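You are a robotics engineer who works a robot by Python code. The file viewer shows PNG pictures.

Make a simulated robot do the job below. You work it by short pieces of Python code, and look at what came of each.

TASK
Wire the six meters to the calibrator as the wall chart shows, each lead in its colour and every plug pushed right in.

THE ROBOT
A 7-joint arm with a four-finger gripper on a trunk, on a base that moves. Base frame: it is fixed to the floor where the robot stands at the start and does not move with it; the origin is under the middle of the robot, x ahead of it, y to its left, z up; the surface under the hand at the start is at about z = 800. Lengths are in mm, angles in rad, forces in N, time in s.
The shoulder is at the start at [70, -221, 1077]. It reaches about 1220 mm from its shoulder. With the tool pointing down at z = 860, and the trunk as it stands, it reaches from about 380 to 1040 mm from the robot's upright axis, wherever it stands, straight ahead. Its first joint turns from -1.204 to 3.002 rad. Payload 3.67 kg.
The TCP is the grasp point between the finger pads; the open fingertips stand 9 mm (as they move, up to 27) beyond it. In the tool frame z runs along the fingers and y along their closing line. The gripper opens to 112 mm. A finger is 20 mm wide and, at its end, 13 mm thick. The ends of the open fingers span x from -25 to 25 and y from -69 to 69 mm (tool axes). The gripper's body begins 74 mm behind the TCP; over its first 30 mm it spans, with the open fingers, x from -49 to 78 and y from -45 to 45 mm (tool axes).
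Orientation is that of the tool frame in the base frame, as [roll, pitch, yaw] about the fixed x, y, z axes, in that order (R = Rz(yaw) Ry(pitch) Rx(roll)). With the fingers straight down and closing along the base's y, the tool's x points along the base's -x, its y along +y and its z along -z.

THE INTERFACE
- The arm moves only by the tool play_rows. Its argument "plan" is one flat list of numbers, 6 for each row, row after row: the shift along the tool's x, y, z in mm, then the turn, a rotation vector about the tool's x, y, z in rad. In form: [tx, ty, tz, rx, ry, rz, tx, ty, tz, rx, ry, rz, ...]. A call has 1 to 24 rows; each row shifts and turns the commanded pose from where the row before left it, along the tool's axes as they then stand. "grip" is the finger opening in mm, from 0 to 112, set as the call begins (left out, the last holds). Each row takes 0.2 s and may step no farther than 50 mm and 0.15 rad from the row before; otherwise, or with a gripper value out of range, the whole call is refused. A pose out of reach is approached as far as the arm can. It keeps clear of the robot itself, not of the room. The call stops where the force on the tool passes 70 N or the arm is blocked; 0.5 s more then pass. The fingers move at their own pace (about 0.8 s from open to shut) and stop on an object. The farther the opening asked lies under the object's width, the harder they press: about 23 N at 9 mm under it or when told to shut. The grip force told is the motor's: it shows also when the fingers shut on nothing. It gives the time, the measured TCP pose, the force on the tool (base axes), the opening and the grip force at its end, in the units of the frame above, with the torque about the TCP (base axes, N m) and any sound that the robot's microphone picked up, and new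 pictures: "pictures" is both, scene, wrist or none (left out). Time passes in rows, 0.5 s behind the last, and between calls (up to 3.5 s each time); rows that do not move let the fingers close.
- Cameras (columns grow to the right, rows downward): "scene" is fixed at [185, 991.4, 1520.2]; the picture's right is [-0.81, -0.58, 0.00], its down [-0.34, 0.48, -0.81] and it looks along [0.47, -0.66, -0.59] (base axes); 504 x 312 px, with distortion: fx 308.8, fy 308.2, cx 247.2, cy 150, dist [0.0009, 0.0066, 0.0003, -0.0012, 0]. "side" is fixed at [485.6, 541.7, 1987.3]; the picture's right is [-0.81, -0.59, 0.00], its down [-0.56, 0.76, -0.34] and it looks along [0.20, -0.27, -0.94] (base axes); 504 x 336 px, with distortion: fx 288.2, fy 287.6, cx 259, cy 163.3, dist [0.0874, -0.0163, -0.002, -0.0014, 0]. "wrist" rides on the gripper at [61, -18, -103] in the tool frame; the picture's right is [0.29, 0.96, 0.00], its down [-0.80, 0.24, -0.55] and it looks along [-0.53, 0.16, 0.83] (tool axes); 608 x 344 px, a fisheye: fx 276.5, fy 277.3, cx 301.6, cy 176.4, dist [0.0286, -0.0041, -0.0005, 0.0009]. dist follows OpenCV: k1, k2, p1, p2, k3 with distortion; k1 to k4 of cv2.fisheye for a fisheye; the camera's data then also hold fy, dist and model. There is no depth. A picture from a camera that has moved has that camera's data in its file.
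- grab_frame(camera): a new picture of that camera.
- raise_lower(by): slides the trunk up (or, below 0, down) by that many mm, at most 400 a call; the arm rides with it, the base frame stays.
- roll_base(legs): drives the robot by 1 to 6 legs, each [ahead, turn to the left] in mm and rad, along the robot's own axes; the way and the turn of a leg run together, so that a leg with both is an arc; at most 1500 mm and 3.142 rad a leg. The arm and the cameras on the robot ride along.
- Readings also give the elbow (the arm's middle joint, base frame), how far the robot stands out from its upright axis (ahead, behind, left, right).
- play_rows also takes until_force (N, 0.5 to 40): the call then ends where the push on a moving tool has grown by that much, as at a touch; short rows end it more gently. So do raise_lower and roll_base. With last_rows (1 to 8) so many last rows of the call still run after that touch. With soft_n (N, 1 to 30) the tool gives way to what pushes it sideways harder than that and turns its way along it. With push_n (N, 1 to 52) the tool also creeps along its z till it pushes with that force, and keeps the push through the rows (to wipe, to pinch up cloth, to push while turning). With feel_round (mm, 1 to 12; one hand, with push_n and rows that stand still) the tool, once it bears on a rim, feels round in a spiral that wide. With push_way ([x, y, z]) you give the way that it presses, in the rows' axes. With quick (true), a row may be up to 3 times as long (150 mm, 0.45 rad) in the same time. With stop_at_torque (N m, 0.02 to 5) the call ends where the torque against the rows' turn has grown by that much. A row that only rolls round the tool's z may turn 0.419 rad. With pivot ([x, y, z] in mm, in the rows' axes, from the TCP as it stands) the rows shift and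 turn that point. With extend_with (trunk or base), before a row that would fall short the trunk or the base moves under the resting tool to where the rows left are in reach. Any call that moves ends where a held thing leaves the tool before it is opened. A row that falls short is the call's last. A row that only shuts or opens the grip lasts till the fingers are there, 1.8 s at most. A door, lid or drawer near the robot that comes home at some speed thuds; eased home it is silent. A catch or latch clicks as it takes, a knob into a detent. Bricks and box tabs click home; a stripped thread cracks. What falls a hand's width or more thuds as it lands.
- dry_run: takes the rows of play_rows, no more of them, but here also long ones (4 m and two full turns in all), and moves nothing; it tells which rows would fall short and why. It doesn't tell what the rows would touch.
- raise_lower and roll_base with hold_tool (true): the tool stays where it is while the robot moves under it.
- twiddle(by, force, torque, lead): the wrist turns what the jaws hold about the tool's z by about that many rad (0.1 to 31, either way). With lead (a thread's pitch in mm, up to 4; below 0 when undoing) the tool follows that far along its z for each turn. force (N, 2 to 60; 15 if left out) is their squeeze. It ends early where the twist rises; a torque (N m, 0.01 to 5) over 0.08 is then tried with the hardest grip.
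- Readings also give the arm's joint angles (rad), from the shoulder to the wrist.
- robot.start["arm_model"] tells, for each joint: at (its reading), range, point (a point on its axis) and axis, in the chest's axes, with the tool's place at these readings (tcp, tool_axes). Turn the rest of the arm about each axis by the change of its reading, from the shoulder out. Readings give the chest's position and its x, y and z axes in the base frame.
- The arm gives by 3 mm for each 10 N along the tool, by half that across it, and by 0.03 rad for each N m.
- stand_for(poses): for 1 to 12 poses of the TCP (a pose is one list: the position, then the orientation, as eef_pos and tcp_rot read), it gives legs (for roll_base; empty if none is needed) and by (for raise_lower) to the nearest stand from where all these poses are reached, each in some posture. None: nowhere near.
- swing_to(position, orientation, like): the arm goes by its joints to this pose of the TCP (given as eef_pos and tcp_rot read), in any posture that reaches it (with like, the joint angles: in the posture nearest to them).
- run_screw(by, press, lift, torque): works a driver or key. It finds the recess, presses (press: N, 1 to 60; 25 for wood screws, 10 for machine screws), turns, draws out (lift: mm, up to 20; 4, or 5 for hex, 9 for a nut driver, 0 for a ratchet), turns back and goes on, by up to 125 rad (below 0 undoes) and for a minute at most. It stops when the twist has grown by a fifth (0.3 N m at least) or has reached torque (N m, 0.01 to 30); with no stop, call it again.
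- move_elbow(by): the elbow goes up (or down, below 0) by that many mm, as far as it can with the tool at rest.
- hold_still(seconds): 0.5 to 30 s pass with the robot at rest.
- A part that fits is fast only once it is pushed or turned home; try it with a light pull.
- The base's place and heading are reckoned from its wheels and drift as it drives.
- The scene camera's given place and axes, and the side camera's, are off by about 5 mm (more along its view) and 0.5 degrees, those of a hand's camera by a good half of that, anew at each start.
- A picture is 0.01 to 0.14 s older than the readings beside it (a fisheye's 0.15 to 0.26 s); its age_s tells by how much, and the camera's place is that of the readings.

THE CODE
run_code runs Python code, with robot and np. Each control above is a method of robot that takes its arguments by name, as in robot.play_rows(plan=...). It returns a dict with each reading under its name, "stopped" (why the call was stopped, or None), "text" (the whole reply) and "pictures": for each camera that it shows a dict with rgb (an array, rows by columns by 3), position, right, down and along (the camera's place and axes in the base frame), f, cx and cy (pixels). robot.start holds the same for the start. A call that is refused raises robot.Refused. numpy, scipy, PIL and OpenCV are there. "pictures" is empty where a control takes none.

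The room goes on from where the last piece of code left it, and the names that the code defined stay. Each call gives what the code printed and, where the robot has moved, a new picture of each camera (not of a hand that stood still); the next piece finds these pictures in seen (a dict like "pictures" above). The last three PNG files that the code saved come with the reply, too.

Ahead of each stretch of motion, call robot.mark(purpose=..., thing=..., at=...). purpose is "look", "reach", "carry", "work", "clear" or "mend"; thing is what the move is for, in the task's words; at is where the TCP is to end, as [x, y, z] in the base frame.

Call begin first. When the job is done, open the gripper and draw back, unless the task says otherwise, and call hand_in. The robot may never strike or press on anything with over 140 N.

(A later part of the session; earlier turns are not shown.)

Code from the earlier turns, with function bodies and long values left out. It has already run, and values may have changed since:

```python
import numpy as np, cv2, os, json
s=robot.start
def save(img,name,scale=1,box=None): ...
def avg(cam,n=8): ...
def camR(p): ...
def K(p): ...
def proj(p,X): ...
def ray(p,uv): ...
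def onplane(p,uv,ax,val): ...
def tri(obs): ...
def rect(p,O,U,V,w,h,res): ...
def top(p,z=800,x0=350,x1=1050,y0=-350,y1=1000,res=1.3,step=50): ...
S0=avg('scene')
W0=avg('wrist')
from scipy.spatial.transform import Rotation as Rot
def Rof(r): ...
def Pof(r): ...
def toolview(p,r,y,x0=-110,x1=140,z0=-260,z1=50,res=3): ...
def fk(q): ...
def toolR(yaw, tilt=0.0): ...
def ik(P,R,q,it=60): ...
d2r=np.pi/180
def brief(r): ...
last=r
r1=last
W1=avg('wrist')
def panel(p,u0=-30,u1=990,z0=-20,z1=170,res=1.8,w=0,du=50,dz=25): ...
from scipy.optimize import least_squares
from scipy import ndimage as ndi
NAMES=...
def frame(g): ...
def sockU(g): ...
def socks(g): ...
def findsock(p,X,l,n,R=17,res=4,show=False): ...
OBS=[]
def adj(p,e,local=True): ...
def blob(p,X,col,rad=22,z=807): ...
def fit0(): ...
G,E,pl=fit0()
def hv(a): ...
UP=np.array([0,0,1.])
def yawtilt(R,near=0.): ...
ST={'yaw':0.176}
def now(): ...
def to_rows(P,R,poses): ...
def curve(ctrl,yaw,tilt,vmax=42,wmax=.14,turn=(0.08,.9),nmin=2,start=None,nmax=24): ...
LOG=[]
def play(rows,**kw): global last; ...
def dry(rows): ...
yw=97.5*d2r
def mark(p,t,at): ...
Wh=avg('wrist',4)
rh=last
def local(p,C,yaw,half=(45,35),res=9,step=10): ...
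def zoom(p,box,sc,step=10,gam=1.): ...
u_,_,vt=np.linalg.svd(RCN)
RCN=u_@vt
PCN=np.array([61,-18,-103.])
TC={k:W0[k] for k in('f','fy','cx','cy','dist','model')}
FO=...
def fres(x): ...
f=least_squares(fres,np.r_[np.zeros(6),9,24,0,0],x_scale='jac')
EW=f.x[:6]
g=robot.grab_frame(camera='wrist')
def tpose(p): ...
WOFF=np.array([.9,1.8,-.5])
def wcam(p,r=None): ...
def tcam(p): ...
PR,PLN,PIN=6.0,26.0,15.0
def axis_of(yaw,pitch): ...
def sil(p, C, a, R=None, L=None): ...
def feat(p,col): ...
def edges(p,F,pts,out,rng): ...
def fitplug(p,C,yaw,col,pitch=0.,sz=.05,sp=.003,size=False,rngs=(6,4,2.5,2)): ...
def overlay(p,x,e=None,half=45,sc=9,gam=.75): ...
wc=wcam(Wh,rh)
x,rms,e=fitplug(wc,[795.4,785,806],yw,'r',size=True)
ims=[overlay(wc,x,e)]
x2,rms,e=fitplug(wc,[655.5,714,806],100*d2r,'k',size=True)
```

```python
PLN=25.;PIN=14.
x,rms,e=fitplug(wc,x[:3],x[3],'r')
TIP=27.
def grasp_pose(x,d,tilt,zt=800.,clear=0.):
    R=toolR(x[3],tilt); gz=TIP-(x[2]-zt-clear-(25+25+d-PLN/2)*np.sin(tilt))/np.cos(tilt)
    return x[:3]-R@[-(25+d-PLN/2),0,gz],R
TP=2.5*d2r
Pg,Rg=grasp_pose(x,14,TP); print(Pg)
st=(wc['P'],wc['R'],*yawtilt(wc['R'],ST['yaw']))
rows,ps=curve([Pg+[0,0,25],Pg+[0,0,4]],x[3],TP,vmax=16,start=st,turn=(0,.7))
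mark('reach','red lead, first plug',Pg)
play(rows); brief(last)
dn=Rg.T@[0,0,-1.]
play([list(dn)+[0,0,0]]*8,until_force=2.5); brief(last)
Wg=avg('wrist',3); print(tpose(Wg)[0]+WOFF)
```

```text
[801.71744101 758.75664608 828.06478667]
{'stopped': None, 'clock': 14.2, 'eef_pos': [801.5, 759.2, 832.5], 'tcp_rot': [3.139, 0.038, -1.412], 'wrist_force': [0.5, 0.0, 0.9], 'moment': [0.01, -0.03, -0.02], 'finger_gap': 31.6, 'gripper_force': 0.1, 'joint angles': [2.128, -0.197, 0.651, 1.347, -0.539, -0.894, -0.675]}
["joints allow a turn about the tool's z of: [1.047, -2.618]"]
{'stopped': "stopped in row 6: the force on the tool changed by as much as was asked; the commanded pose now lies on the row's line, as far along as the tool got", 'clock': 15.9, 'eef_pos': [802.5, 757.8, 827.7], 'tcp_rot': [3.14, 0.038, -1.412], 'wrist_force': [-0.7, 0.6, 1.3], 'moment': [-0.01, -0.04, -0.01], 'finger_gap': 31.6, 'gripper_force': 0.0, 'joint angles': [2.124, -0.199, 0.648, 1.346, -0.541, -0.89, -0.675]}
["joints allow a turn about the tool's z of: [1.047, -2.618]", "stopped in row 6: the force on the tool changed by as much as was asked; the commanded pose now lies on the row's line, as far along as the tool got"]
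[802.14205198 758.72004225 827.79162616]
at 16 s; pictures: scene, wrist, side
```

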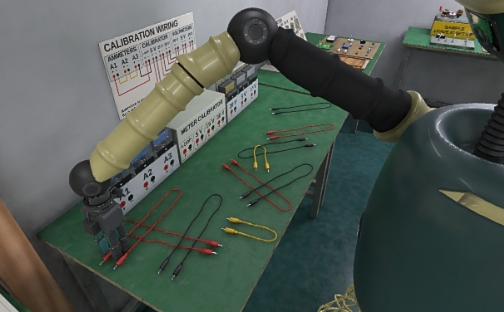

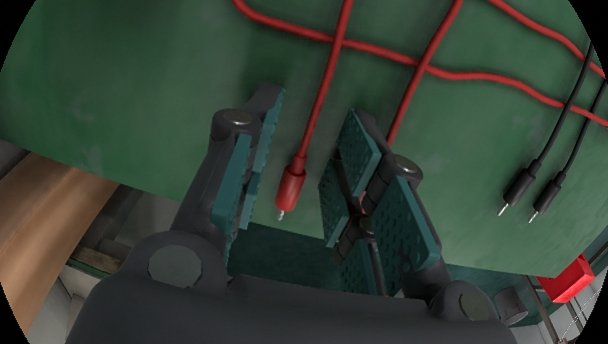

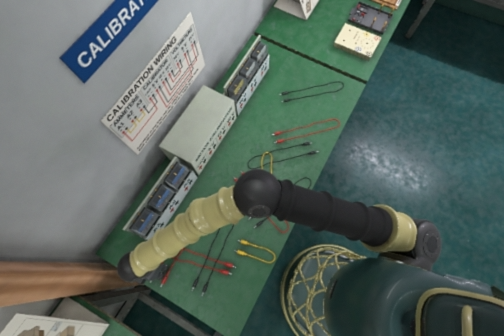

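```python
wg=wcam(Wg,last)
xg,rms,e=fitplug(wg,x[:3],x[3],'r'); print(np.round(xg,3),rms,'tool',wg['R'].T@(xg[:3]-wg['P']))
play([[0]*6],grip=0); brief(last)
Wc=avg('wrist',3)
save(np.hstack([overlay(wg,xg,e,half=60,sc=7),overlay(wcam(Wc,last),xg,None,half=60,sc=7)]),'a.png')
```

```text
[797.326 785.413 805.998   1.732  -0.      5.896  24.989] 0.18090455542193573 tool [-26.74036244   0.5706351   22.79935376]
{'stopped': None, 'clock': 16.7, 'eef_pos': [802.7, 758.5, 827.3], 'tcp_rot': [3.139, 0.04, -1.401], 'wrist_force': [-0.4, 0.3, -0.3], 'moment': [-0.01, -0.01, 0.02], 'finger_gap': 12.4, 'gripper_force': 23.0, 'joint angles': [2.122, -0.201, 0.649, 1.344, -0.543, -0.89, -0.682]}
['mean force: [-0.42, 0.0, 0.12]', "joints allow a turn about the tool's z of: [1.047, -2.618]"]
at 17 s; pictures: scene, wrist, side, a.png
```

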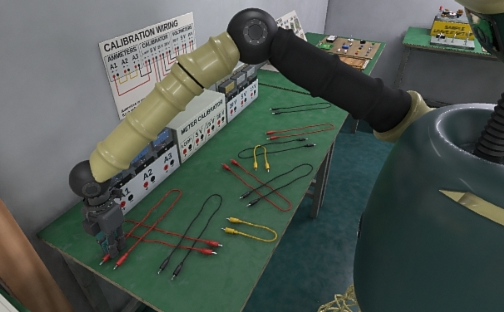

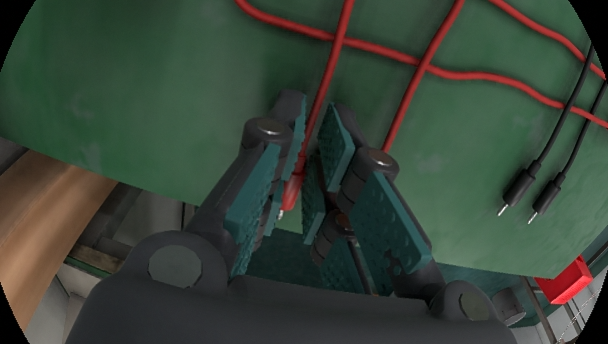

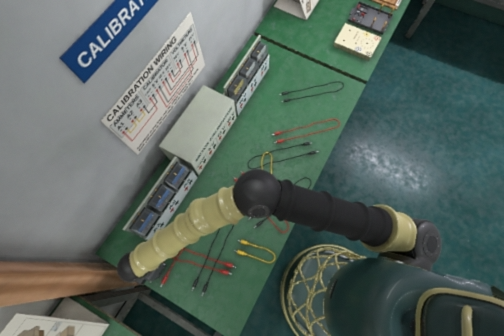

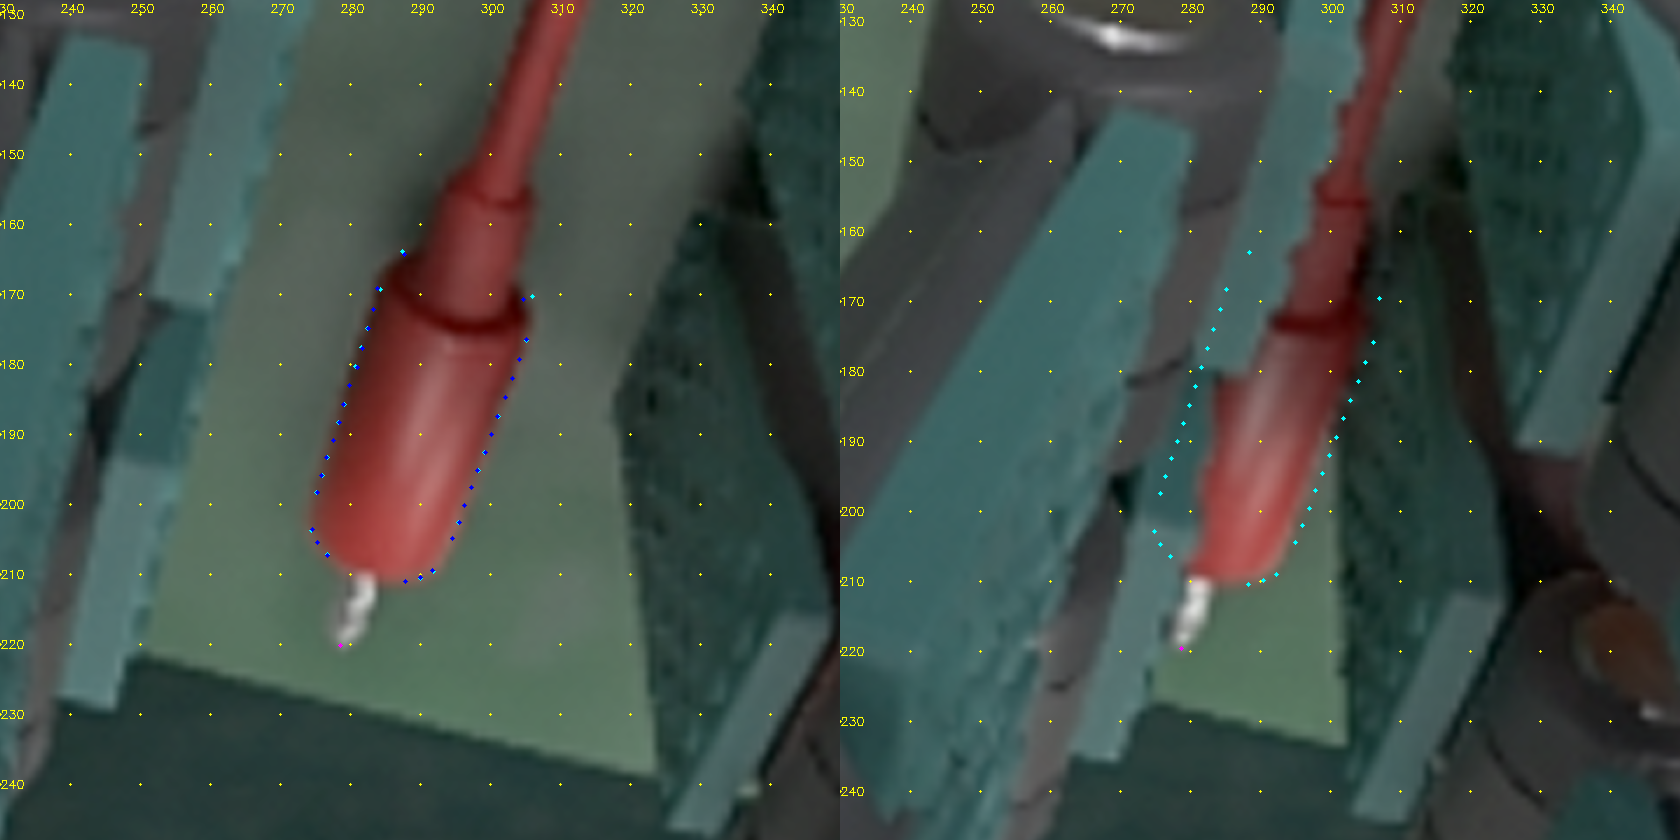

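```python
o,l,n=frame(G); SK=socks(G)
def sidev(p,u,res=4):
    im=rect(p,o+l*u-n*60+[0,0,190],n,[0,0,-1],230,250,res).copy()
    for a in range(-50,170,25):
        cv2.putText(im,str(a),(int((a+60)*res)-10,12),0,.4,(255,255,0),1)
        for z in range(-50,190,25): cv2.circle(im,(int((a+60)*res),int((190-z)*res)),1,(255,255,0),-1)
    for z in range(-50,190,25): cv2.putText(im,str(z),(0,int((190-z)*res)+4),0,.4,(255,255,0),1)
    return im
Sa0=adj(S0,E['scene']); W1c=wcam(W1,r1)
save(np.hstack([sidev(Sa0,-462),sidev(Sa0,-160)]),'a.png')
save(np.hstack([sidev(W1c,182),sidev(W1c,-183)]),'b.png')
```

```text
at 17 s; pictures: a.png, b.png
```

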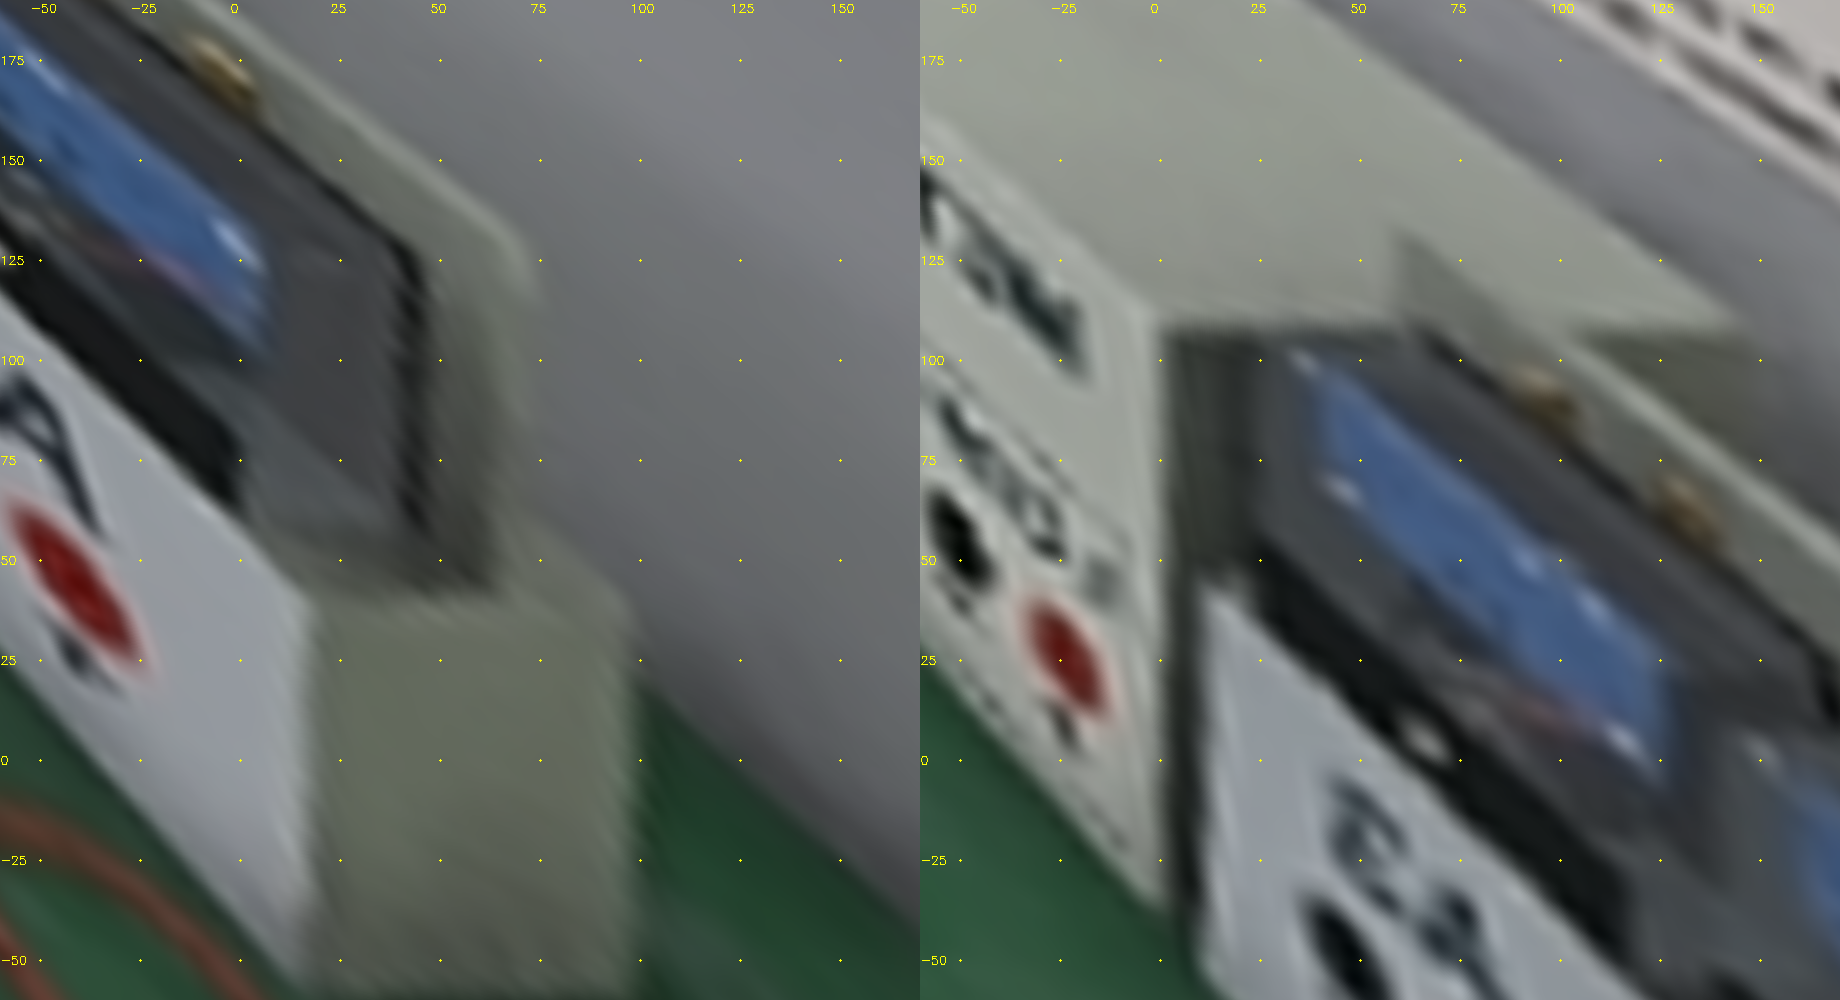

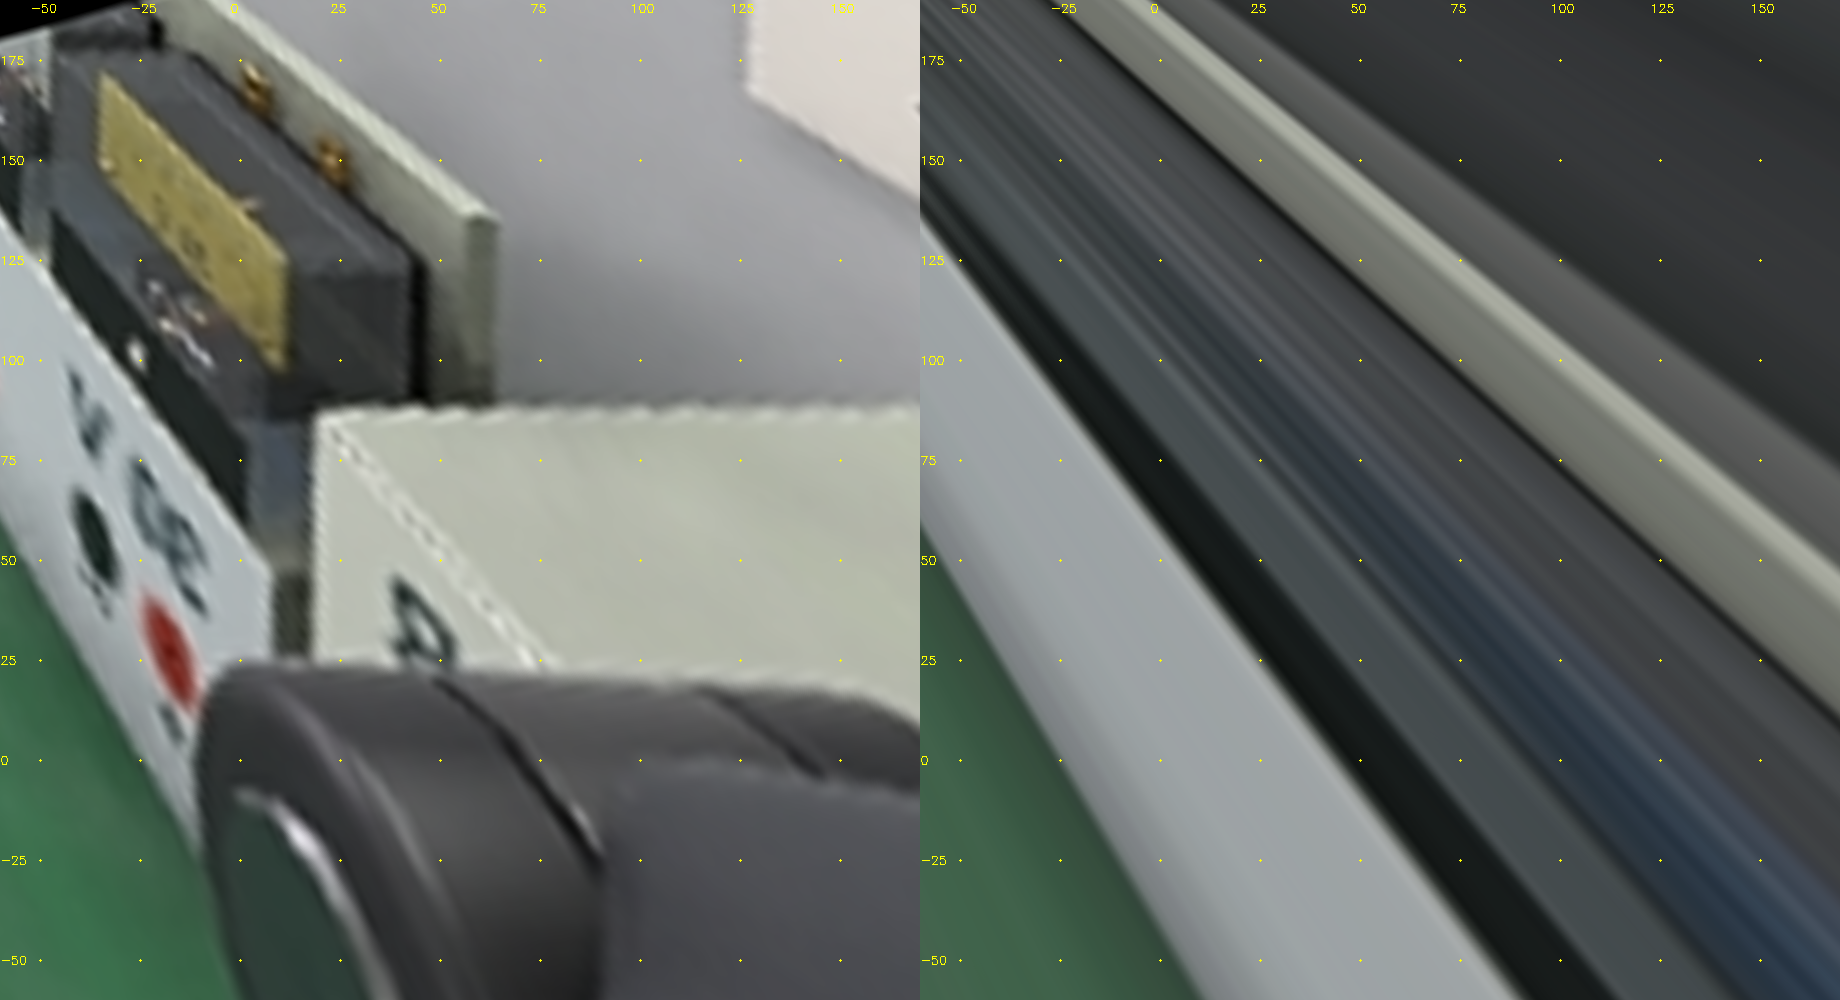

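```python
wcl=wcam(Wc,last)
HOLD={'c':np.array([-26.8,0,22.8]),'tilt':0.040}
def tip_tool(): return HOLD['c']+np.array([-np.cos(HOLD['tilt']),0,np.sin(HOLD['tilt'])])*(PLN/2+PIN)
def pre_pose(i,gap,tilt=None):
    o,l,n=frame(G); R=toolR(G[2],HOLD['tilt'] if tilt is None else tilt)
    return socks(G)[i]-n*gap-R@tip_tool(),R
def st_of(w): return (w['P'],w['R'],*yawtilt(w['R'],ST['yaw']))
Pp,Rp=pre_pose(0,20); print(Pp)
P0=wcl['P']
rows,ps=curve([P0+[0,0,45],Pp-n*30+[0,30,35],Pp-n*18,Pp],G[2],HOLD['tilt'],vmax=25,start=st_of(wcl),turn=(.08,.92))
print(len(rows))
mark('carry','red lead, plug to A1 +',Pp)
play(rows); brief(last)
Wp=avg('wrist',4); rp=last; wp=wcam(Wp,rp); print(wp['P'])
im=zoom(wp,(60,60,560,330),3,step=20,gam=.8)
for X in socks(G)[:8]:
    u=proj(wp,X); cv2.circle(im,tuple(np.round((u-[60,60])*3).astype(int).tolist()),3,(0,255,255),-1)
save(im,'a.png'); save(zoom(wp,(240,160,340,280),9,gam=.8),'b.png')
```

```text
[813.05321549 652.85992949 862.27435224]
16
{'stopped': None, 'clock': 20.4, 'eef_pos': [812.8, 651.9, 862.5], 'tcp_rot': [-3.141, 0.041, -3.018], 'wrist_force': [-0.1, -0.4, -0.3], 'moment': [0.0, 0.01, 0.0], 'finger_gap': 12.4, 'gripper_force': 22.9, 'joint angles': [2.346, -0.253, 0.38, 1.552, -0.18, -0.742, 0.625]}
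["joints allow a turn about the tool's z of: [0.175, -4.189]"]
[812.91805003 651.93658388 862.39758979]
at 20 s; pictures: scene, wrist, side, a.png, b.png
```

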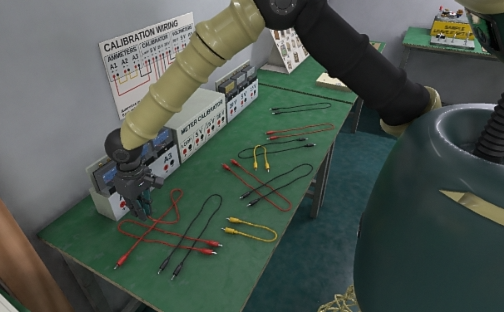

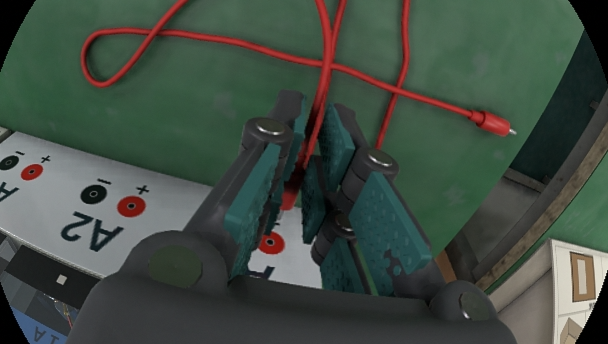

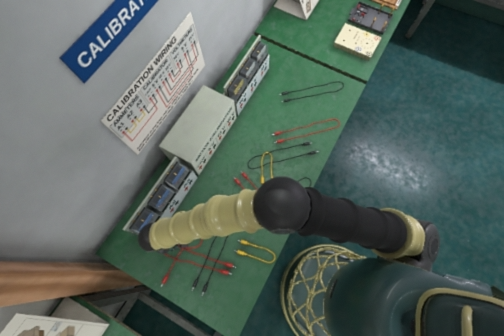

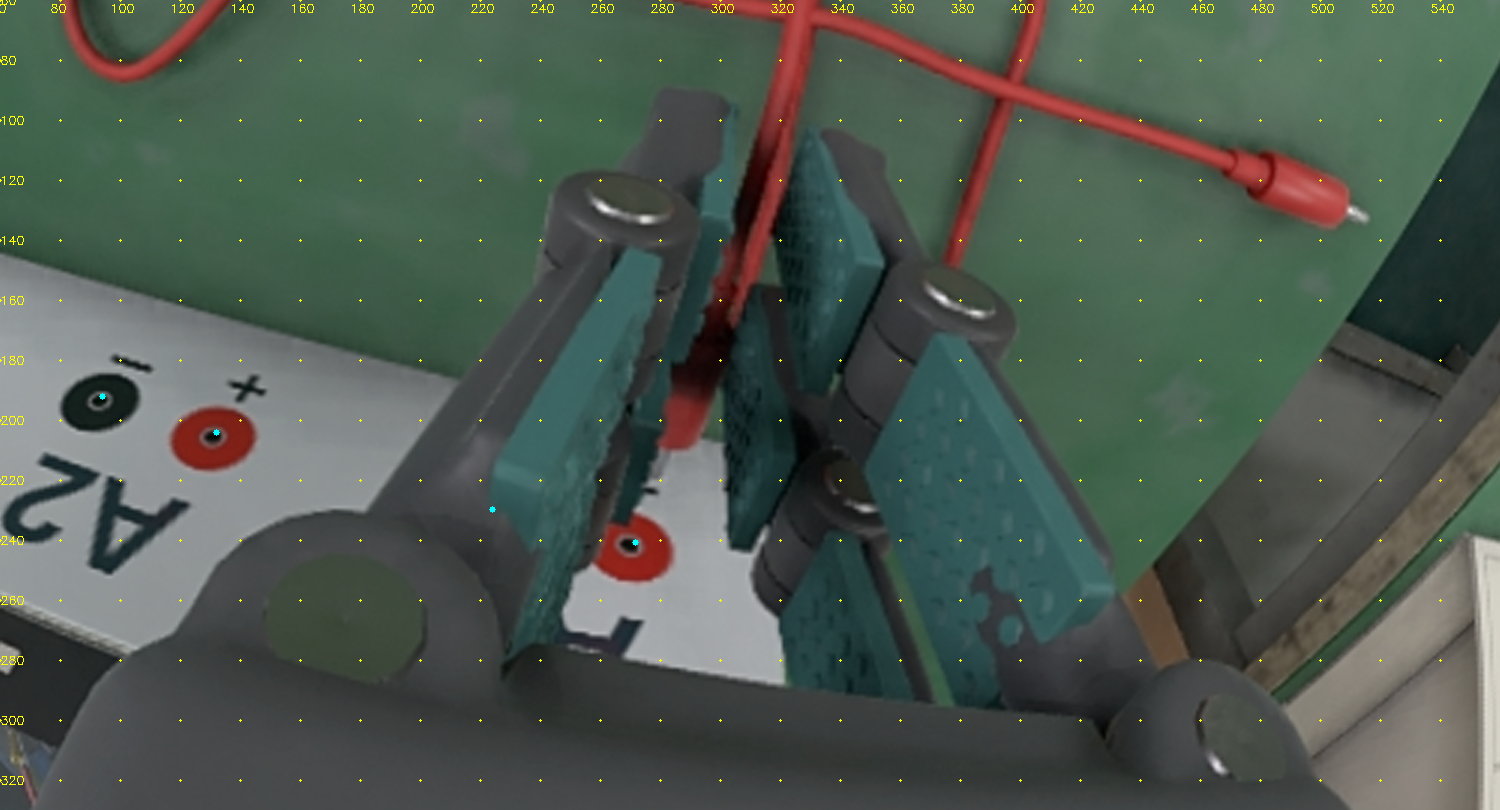

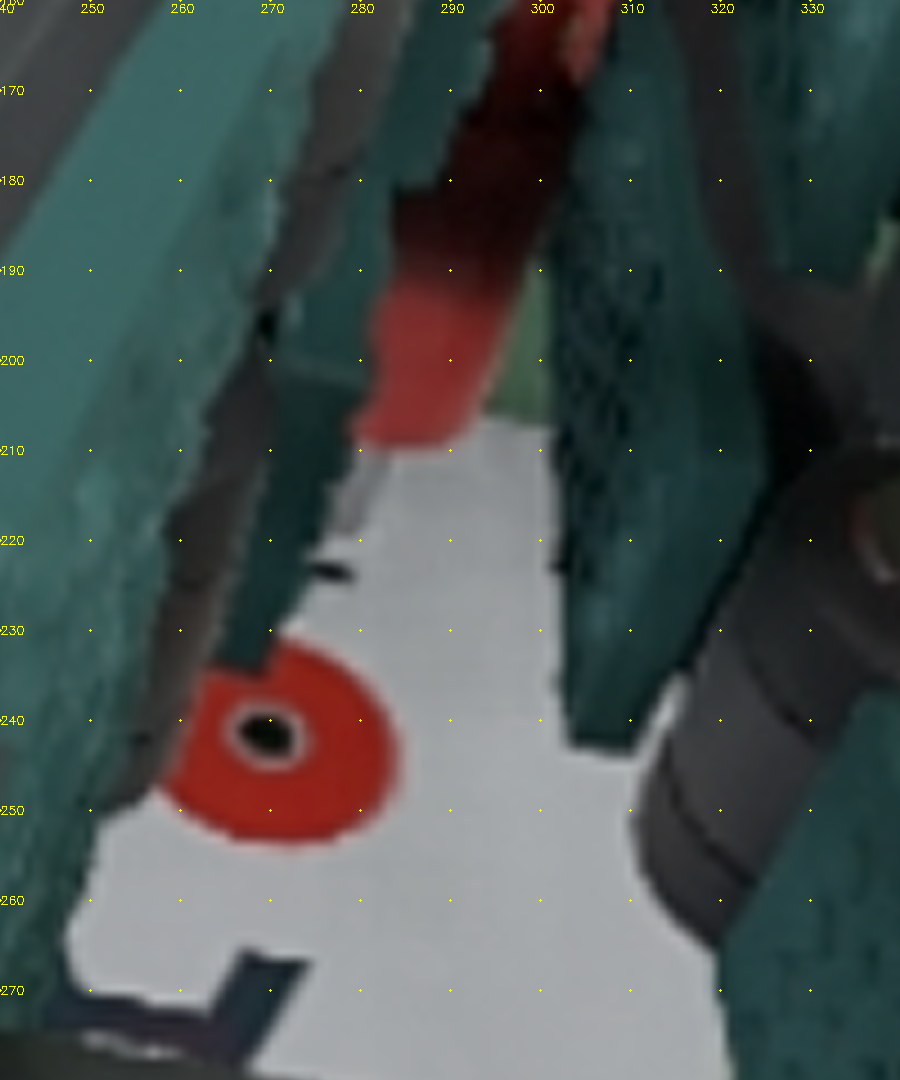

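```python
def sockfit(p,X,g=None,show=None):
    o,l,n=frame(G if g is None else g); X=np.array(X,float); R=16;res=5
    for it in range(2):
        uv=proj(p,X)
        if not(8<uv[0]<600 and 8<uv[1]<336): return None
        im=rect(p,X-l*R+[0,0,R],l,[0,0,-1],2*R,2*R,res).astype(float)
        gch=ndi.gaussian_filter(np.minimum(im[...,1],im[...,0]),1.5)
        th=np.linspace(0,2*np.pi,48,endpoint=False); rr=np.arange(6,15,.2)
        xs=(R+np.cos(th)[:,None]*rr)*res; ys=(R+np.sin(th)[:,None]*rr)*res
        pr=ndi.map_coordinates(gch,[ys,xs],order=1); gr=np.gradient(pr,axis=1); k=gr.argmax(1); i=np.arange(48)
        outv=pr[i,np.clip(k+7,0,len(rr)-1)]; inv=pr[i,np.clip(k-7,0,len(rr)-1)]
        ok=(outv>max(85,.75*np.percentile(outv,90)))&(inv<.55*outv)
        if ok.sum()<18: return None
        px=np.cos(th)*rr[k]; py=np.sin(th)*rr[k]
        f=least_squares(lambda c:np.r_[(np.hypot(px-c[0],py-c[1])-c[2])[ok]/.15,(c[2]-10.3)/.5],[0,0,10.3],loss='cauchy')
        inl=(abs(f.fun[:-1])<2.5).sum()
        X=X+l*f.x[0]-UP*f.x[1]
    if inl<18: return None
    if show is not None:
        im=im.astype(np.uint8).copy(); c=(int(round((R+f.x[0])*res)),int(round((R+f.x[1])*res)))
        cv2.circle(im,c,int(f.x[2]*res),(0,255,255),1); cv2.circle(im,c,1,(0,255,255),-1); show.append(im)
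    return proj(p,X),f.x[2],inl
VIEWS=[]
def addview(w,skip=(),show=None):
    ob={}
    for i,X in enumerate(socks(G)):
        if i in skip or np.linalg.norm(X-w['position'])>420: continue
        q=sockfit(w,X,show=show)
        if q and np.linalg.norm(q[0]-proj(w,X))<9: ob[i]=q
    VIEWS.append(({k:v for k,v in w.items() if k!='rgb'},ob)); return ob
sh=[]; ob=addview(wp,show=sh); print({NAMES[i]:(np.round(v[0]-proj(wp,socks(G)[i]),1).tolist(),round(v[1],2),v[2]) for i,v in ob.items()})
VIEWS.append(({k:v for k,v in W1c.items() if k!='rgb'},{i:(uv,10,48) for ck,p,r,i,uv,sg in OBS if ck=='wrist'}))
def bundle():
    nv=len(VIEWS)
    def cam(w,ew,dv):
        c=adj(TC,ew); Rt=Rot.from_rotvec(dv[3:]).as_matrix()@w['R']; q=dict(w)
        q['position']=w['P']+dv[:3]+Rt@c['position']; q['right'],q['down'],q['along']=camR(c)@Rt.T; return q
    def res(x):
        g=x[:8]; fx=x[8:18]; es={'scene':x[18:24],'side':x[24:30]}; dv=x[30:].reshape(-1,6); sk=socks(g)
        out=[fres(fx)]
        for ck in es:
            q=[o_ for o_ in OBS if o_[0]==ck]; out.append(((proj(adj(q[0][1],es[ck]),sk[[o_[3] for o_ in q]])-np.array([o_[4] for o_ in q]))/q[0][5]).ravel())
            out.append((es[ck]-E[ck])/[8,8,8,.008,.008,.008])
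        for (w,ob),d in zip(VIEWS,dv):
            if ob: out.append(((proj(cam(w,fx[:6],d),sk[list(ob)])-np.array([v[0] for v in ob.values()]))/.25).ravel())
            out.append(d/[.45,.45,.45,.001,.001,.001])
        return np.concatenate(out)
    f=least_squares(res,np.r_[G,EW,8.85,26.75,.16,.37,E['scene'],E['side'],np.zeros(6*nv)],loss='soft_l1',x_scale='jac')
    sd=np.sqrt(np.diag(np.linalg.inv(f.jac.T@f.jac)))
    return f.x,sd,f
xb,sd,f=bundle(); np.set_printoptions(suppress=True,linewidth=170)
print(np.round(xb[:18],4)); print(np.round(sd[:18],4)); print(np.round(xb[30:].reshape(-1,6),4)); print(np.sqrt(np.mean(f.fun**2)))
print(socks(xb[:8])[0],socks(G)[0])
save(np.hstack(sh),'a.png',1.5)
```

```text
{'A1+': ([-2.1, 1.1], np.float64(10.01), np.int64(29)), 'A2+': ([-1.2, 1.6], np.float64(9.99), np.int64(48)), 'A2-': ([-0.9, 1.8], np.float64(9.98), np.int64(48)), 'A3+': ([-0.7, 1.7], np.float64(9.99), np.int64(48)), 'A3-': ([-0.7, 1.7], np.float64(9.96), np.int64(37))}
[940.6358 230.505    0.1214 840.9388  31.9562  97.9303  77.9359 221.7429  -1.1828  -1.7619   1.4      0.0041  -0.0022  -0.0007   8.802   26.512    0.1331   0.3203]
[1.0309 1.0066 0.0019 1.0458 0.2035 0.2957 0.3603 0.5958 0.2362 0.4746 0.6982 0.0023 0.0015 0.0016 0.6302 0.7482 0.1004 0.1803]
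[[-0.0942 -0.0498 -0.1506  0.0001  0.0001 -0.0001]
 [ 0.0777  0.0638  0.1704  0.0004 -0.0003  0.    ]]
0.34960549104708616
[888.11707729 660.89408367 840.93879692] [886.6920642  661.88896568 840.56430396]
at 20 s; pictures: a.png
```

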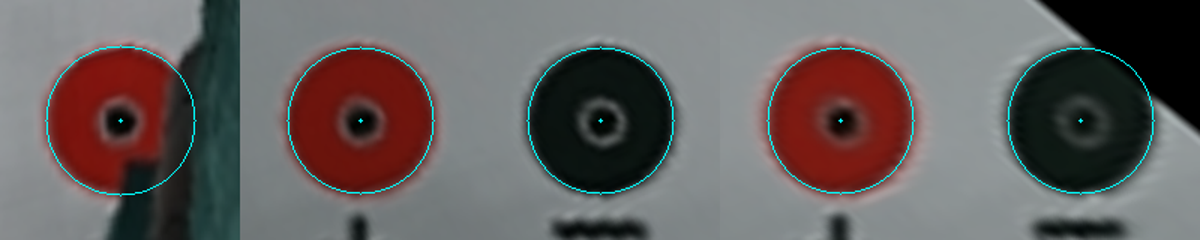

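```python
def take(xb):
    global G,EW
    G=xb[:8].copy(); EW=xb[8:14].copy(); E['scene']=xb[18:24].copy(); E['side']=xb[24:30].copy()
take(xb); wp=wcam(Wp,rp); o,l,n=frame(G); SK=socks(G)
im=rect(wp,SK[2]-l*25+[0,0,60],l,[0,0,-1],150,110,8).copy()
gch=im[...,0].astype(float)
for c0,c1 in((0,100),(300,400),(650,750)):
    pr=gch[700:,c0:c1].mean(1); k=np.argmin(np.gradient(ndi.gaussian_filter1d(pr,3))); print('bottom edge',60-(700+k)/8)
for z in range(-45,60,5): cv2.line(im,(0,(60-z)*8),(20,(60-z)*8),(255,255,0),1); cv2.putText(im,str(z),(22,(60-z)*8+4),0,.4,(255,255,0),1)
save(im,'a.png')
wg=wcam(Wg,LOG[2]); xg,rms,e=fitplug(wg,xg[:3],xg[3],'r'); print(np.round(xg,3),wg['P'],'tool',wg['R'].T@(xg[:3]-wg['P']))
print('socket in tool',wp['R'].T@(SK[0]-wp['P']))
tc=tcam(Wp); print('tip px',proj(tc,tip_tool()), 'hole px',proj(wp,SK[0]))
```

```text
bottom edge -40.125
bottom edge -40.25
bottom edge -40.0
[797.267 785.609 805.997   1.734  -0.      5.899  24.989] [802.32102599 758.26002112 827.74581308] tool [-26.94335541   0.5977162   22.80822933]
socket in tool [-74.78482965  -0.44660092  24.54872901]
tip px [277.49508856 219.63347347] hole px [269.37792255 241.4196617 ]
at 20 s; pictures: a.png
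```

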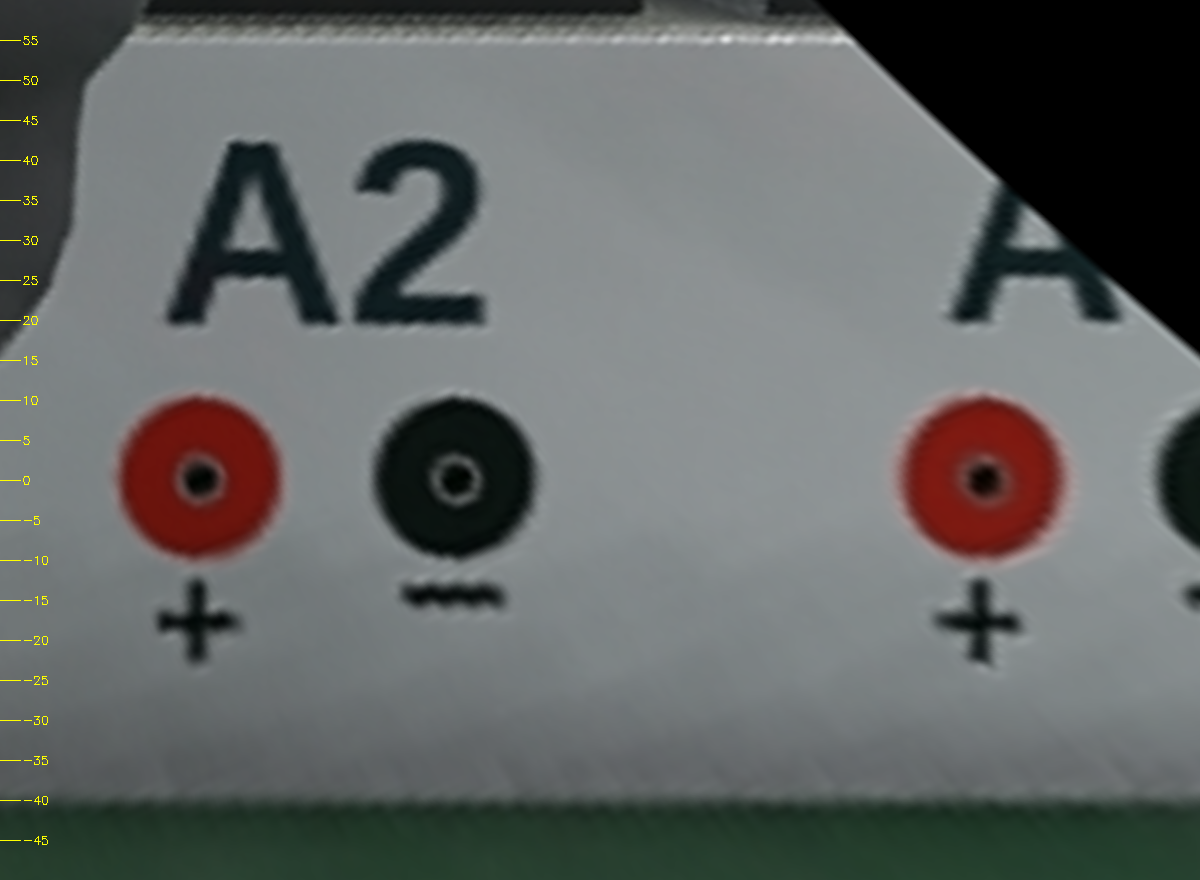

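```python
ZT=lambda: G[3]-40.
xg,rms,e=fitplug(wg,np.r_[xg[:2],ZT()+6],xg[3],'r'); c=wg['R'].T@(xg[:3]-wg['P']); print(c)
HOLD['c']=np.array([c[0],0,c[2]+.3])
print('tip px',proj(tc,tip_tool()))
def line_rows(w,targets):
    return to_rows(w['P'],w['R'],targets)
tg=[pre_pose(0,g) for g in(16,10,5,2.5,1,-.5,-2,-3.5,-5)]
mark('work','red lead, plug into A1 +',pre_pose(0,-14)[0])
play(line_rows(wp,tg),until_force=7); brief(last)
def state(i):
    W=avg('wrist',3); w=wcam(W,last); o,l,n=frame(G); t=w['P']+w['R']@tip_tool()-socks(G)[i]
    F=np.array(last['wrist_force']); M=np.array(last['moment'])
    print('tip in/right/up',np.round([t@n,t@l,t[2]],2),'tilt',round(yawtilt(w['R'])[1],3),'F n/l/z',np.round([F@n,F@l,F[2]],1),'M n/l/z',np.round([M@n,M@l,M[2]],3)); return w
w=state(0)
save(zoom(w,(240,160,340,260),9,gam=.8),'a.png')
```

```text
[-26.15562904   0.44176379  21.83606176]
tip px [277.67192403 219.63081904]
{'stopped': None, 'clock': 22.6, 'eef_pos': [837.0, 654.6, 862.4], 'tcp_rot': [3.14, 0.041, -3.027], 'wrist_force': [-4.0, 0.5, 2.0], 'moment': [0.02, -0.06, 0.09], 'finger_gap': 12.4, 'gripper_force': 23.0, 'joint angles': [2.311, -0.251, 0.365, 1.48, -0.18, -0.777, 0.613]}
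["joints allow a turn about the tool's z of: [0.349, -4.189]"]
tip in/right/up [2.08 0.01 0.65] tilt 0.041 F n/l/z [-3.9 -1.   2. ] M n/l/z [0.013 0.062 0.09 ]
at 23 s; pictures: scene, wrist, side, a.png
```

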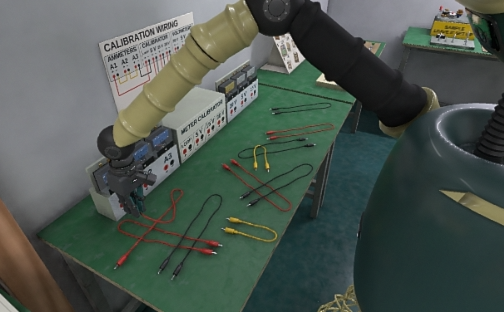

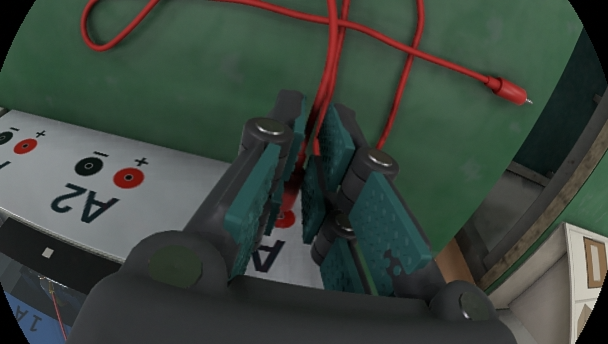

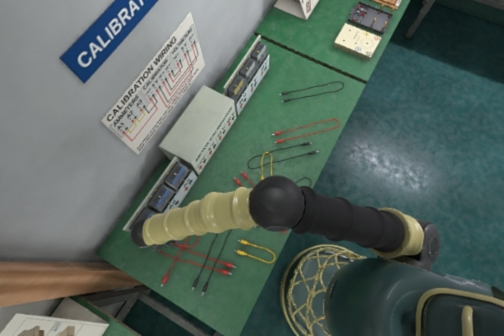

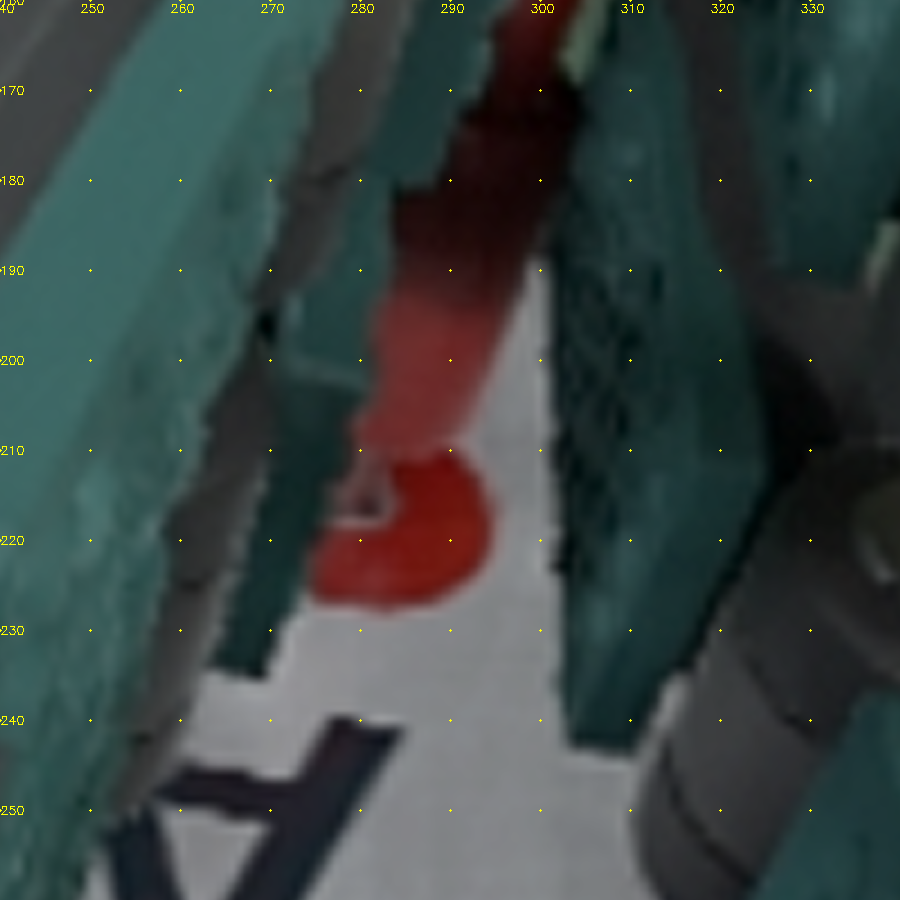

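```python
def relfix(w,skip=(),verbose=True):
    # shift of the tool (base axes) that makes the seen sockets agree with the panel model
    ob={}
    for i,X in enumerate(socks(G)):
        if i in skip or np.linalg.norm(X-w['position'])>330: continue
        q=sockfit(w,X)
        if q and np.linalg.norm(q[0]-proj(w,X))<9: ob[i]=q
    if not ob: return np.zeros(3),ob
    sk=socks(G)[list(ob)]; uv=np.array([v[0] for v in ob.values()])
    f=least_squares(lambda d:np.r_[((proj(w,sk-d)-uv)/.3).ravel(),d/[1.2,1.2,.6]],np.zeros(3),loss='soft_l1')
    o,l,n=frame(G)
    if verbose: print('  seen',[NAMES[i] for i in ob],'shift n/l/z',np.round([f.x@n,f.x@l,f.x[2]],2),'res px',np.round(np.abs(f.fun[:-3]).max()*.3,2))
    return f.x,ob
d,ob=relfix(w)
print(tpose(Wp)[0]+WOFF,rp['eef_pos'],'|',tpose(w)[0] if False else w['P'],last['eef_pos'],'target',tg[-1][0])
for i in ob: print(NAMES[i],np.round(ob[i][0]-proj(w,socks(G)[i]),2),ob[i][2])
```

```text
seen ['A1+', 'A2+', 'A2-', 'A3+'] shift n/l/z [ 0.29 -0.13  1.01] res px 0.19
[813.03610007 651.97316777 862.29517958] [812.8, 651.9, 862.5] | [837.00989612 654.80193642 862.58297456] [837.0, 654.6, 862.4] target [839.95441822 655.0169844  862.01120601]
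A1+ [-0.04 -1.4 ] 19
A2+ [ 0.46 -1.41] 48
A2- [ 0.64 -1.35] 47
A3+ [ 0.86 -1.24] 47
at 23 s; pictures: none, as the robot has not moved
```

```python
def grip_tool():
    xr=HOLD['c'][0]+PLN/2; xm=(xr-25)/2; s_=HOLD['c'][0]-xm
    return HOLD['c']+np.array([-np.cos(HOLD['tilt']),0,np.sin(HOLD['tilt'])])*s_, PLN/2+PIN-s_
def ins_pose(i,depth,tilt,off=np.zeros(3)):
    o,l,n=frame(G); gp,L=grip_tool(); R=toolR(G[2],tilt)
    return socks(G)[i]+off+n*(depth-L)-R@gp,R
t0=HOLD['tilt']
cmd=tg[-1]
tg2=[ins_pose(0,dp,tl) for dp,tl in((7,t0),(9,t0+.012),(11,t0+.03),(12.5,t0+.048),(14,t0+.06),(15,t0+.06),(16,t0+.06),(17,t0+.06))]
play(to_rows(*cmd,tg2),until_force=14); brief(last)
w=state(0); d,ob=relfix(w); print(w['P'],tg2[-1][0])
save(zoom(w,(240,160,340,260),9,gam=.8),'a.png')
Sx=avg('scene',3); save(zoom(Sx,(85,140,185,240),9,gam=.8),'b.png')
```

```text
{'stopped': None, 'clock': 24.5, 'eef_pos': [845.3, 655.6, 860.4], 'tcp_rot': [3.14, 0.089, -3.023], 'wrist_force': [-10.9, 0.0, 0.2], 'moment': [0.01, 0.25, 0.04], 'finger_gap': 12.4, 'gripper_force': 22.8, 'joint angles': [2.316, -0.265, 0.351, 1.489, -0.19, -0.724, 0.62]}
["joints allow a turn about the tool's z of: [0.175, -4.189]", 'heard: snap']
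tip in/right/up [11.27 -0.16  1.3 ] tilt 0.093 F n/l/z [-10.8  -1.3   0.2] M n/l/z [ 0.04  -0.247  0.04 ]
  seen ['A2+', 'A2-', 'A3+'] shift n/l/z [-0.56 -0.12  0.12] res px 0.08
[845.11956359 655.90116362 860.45638315] [850.64784671 656.32186129 860.76248788]
at 24 s; pictures: scene, wrist, side, a.png, b.png
```

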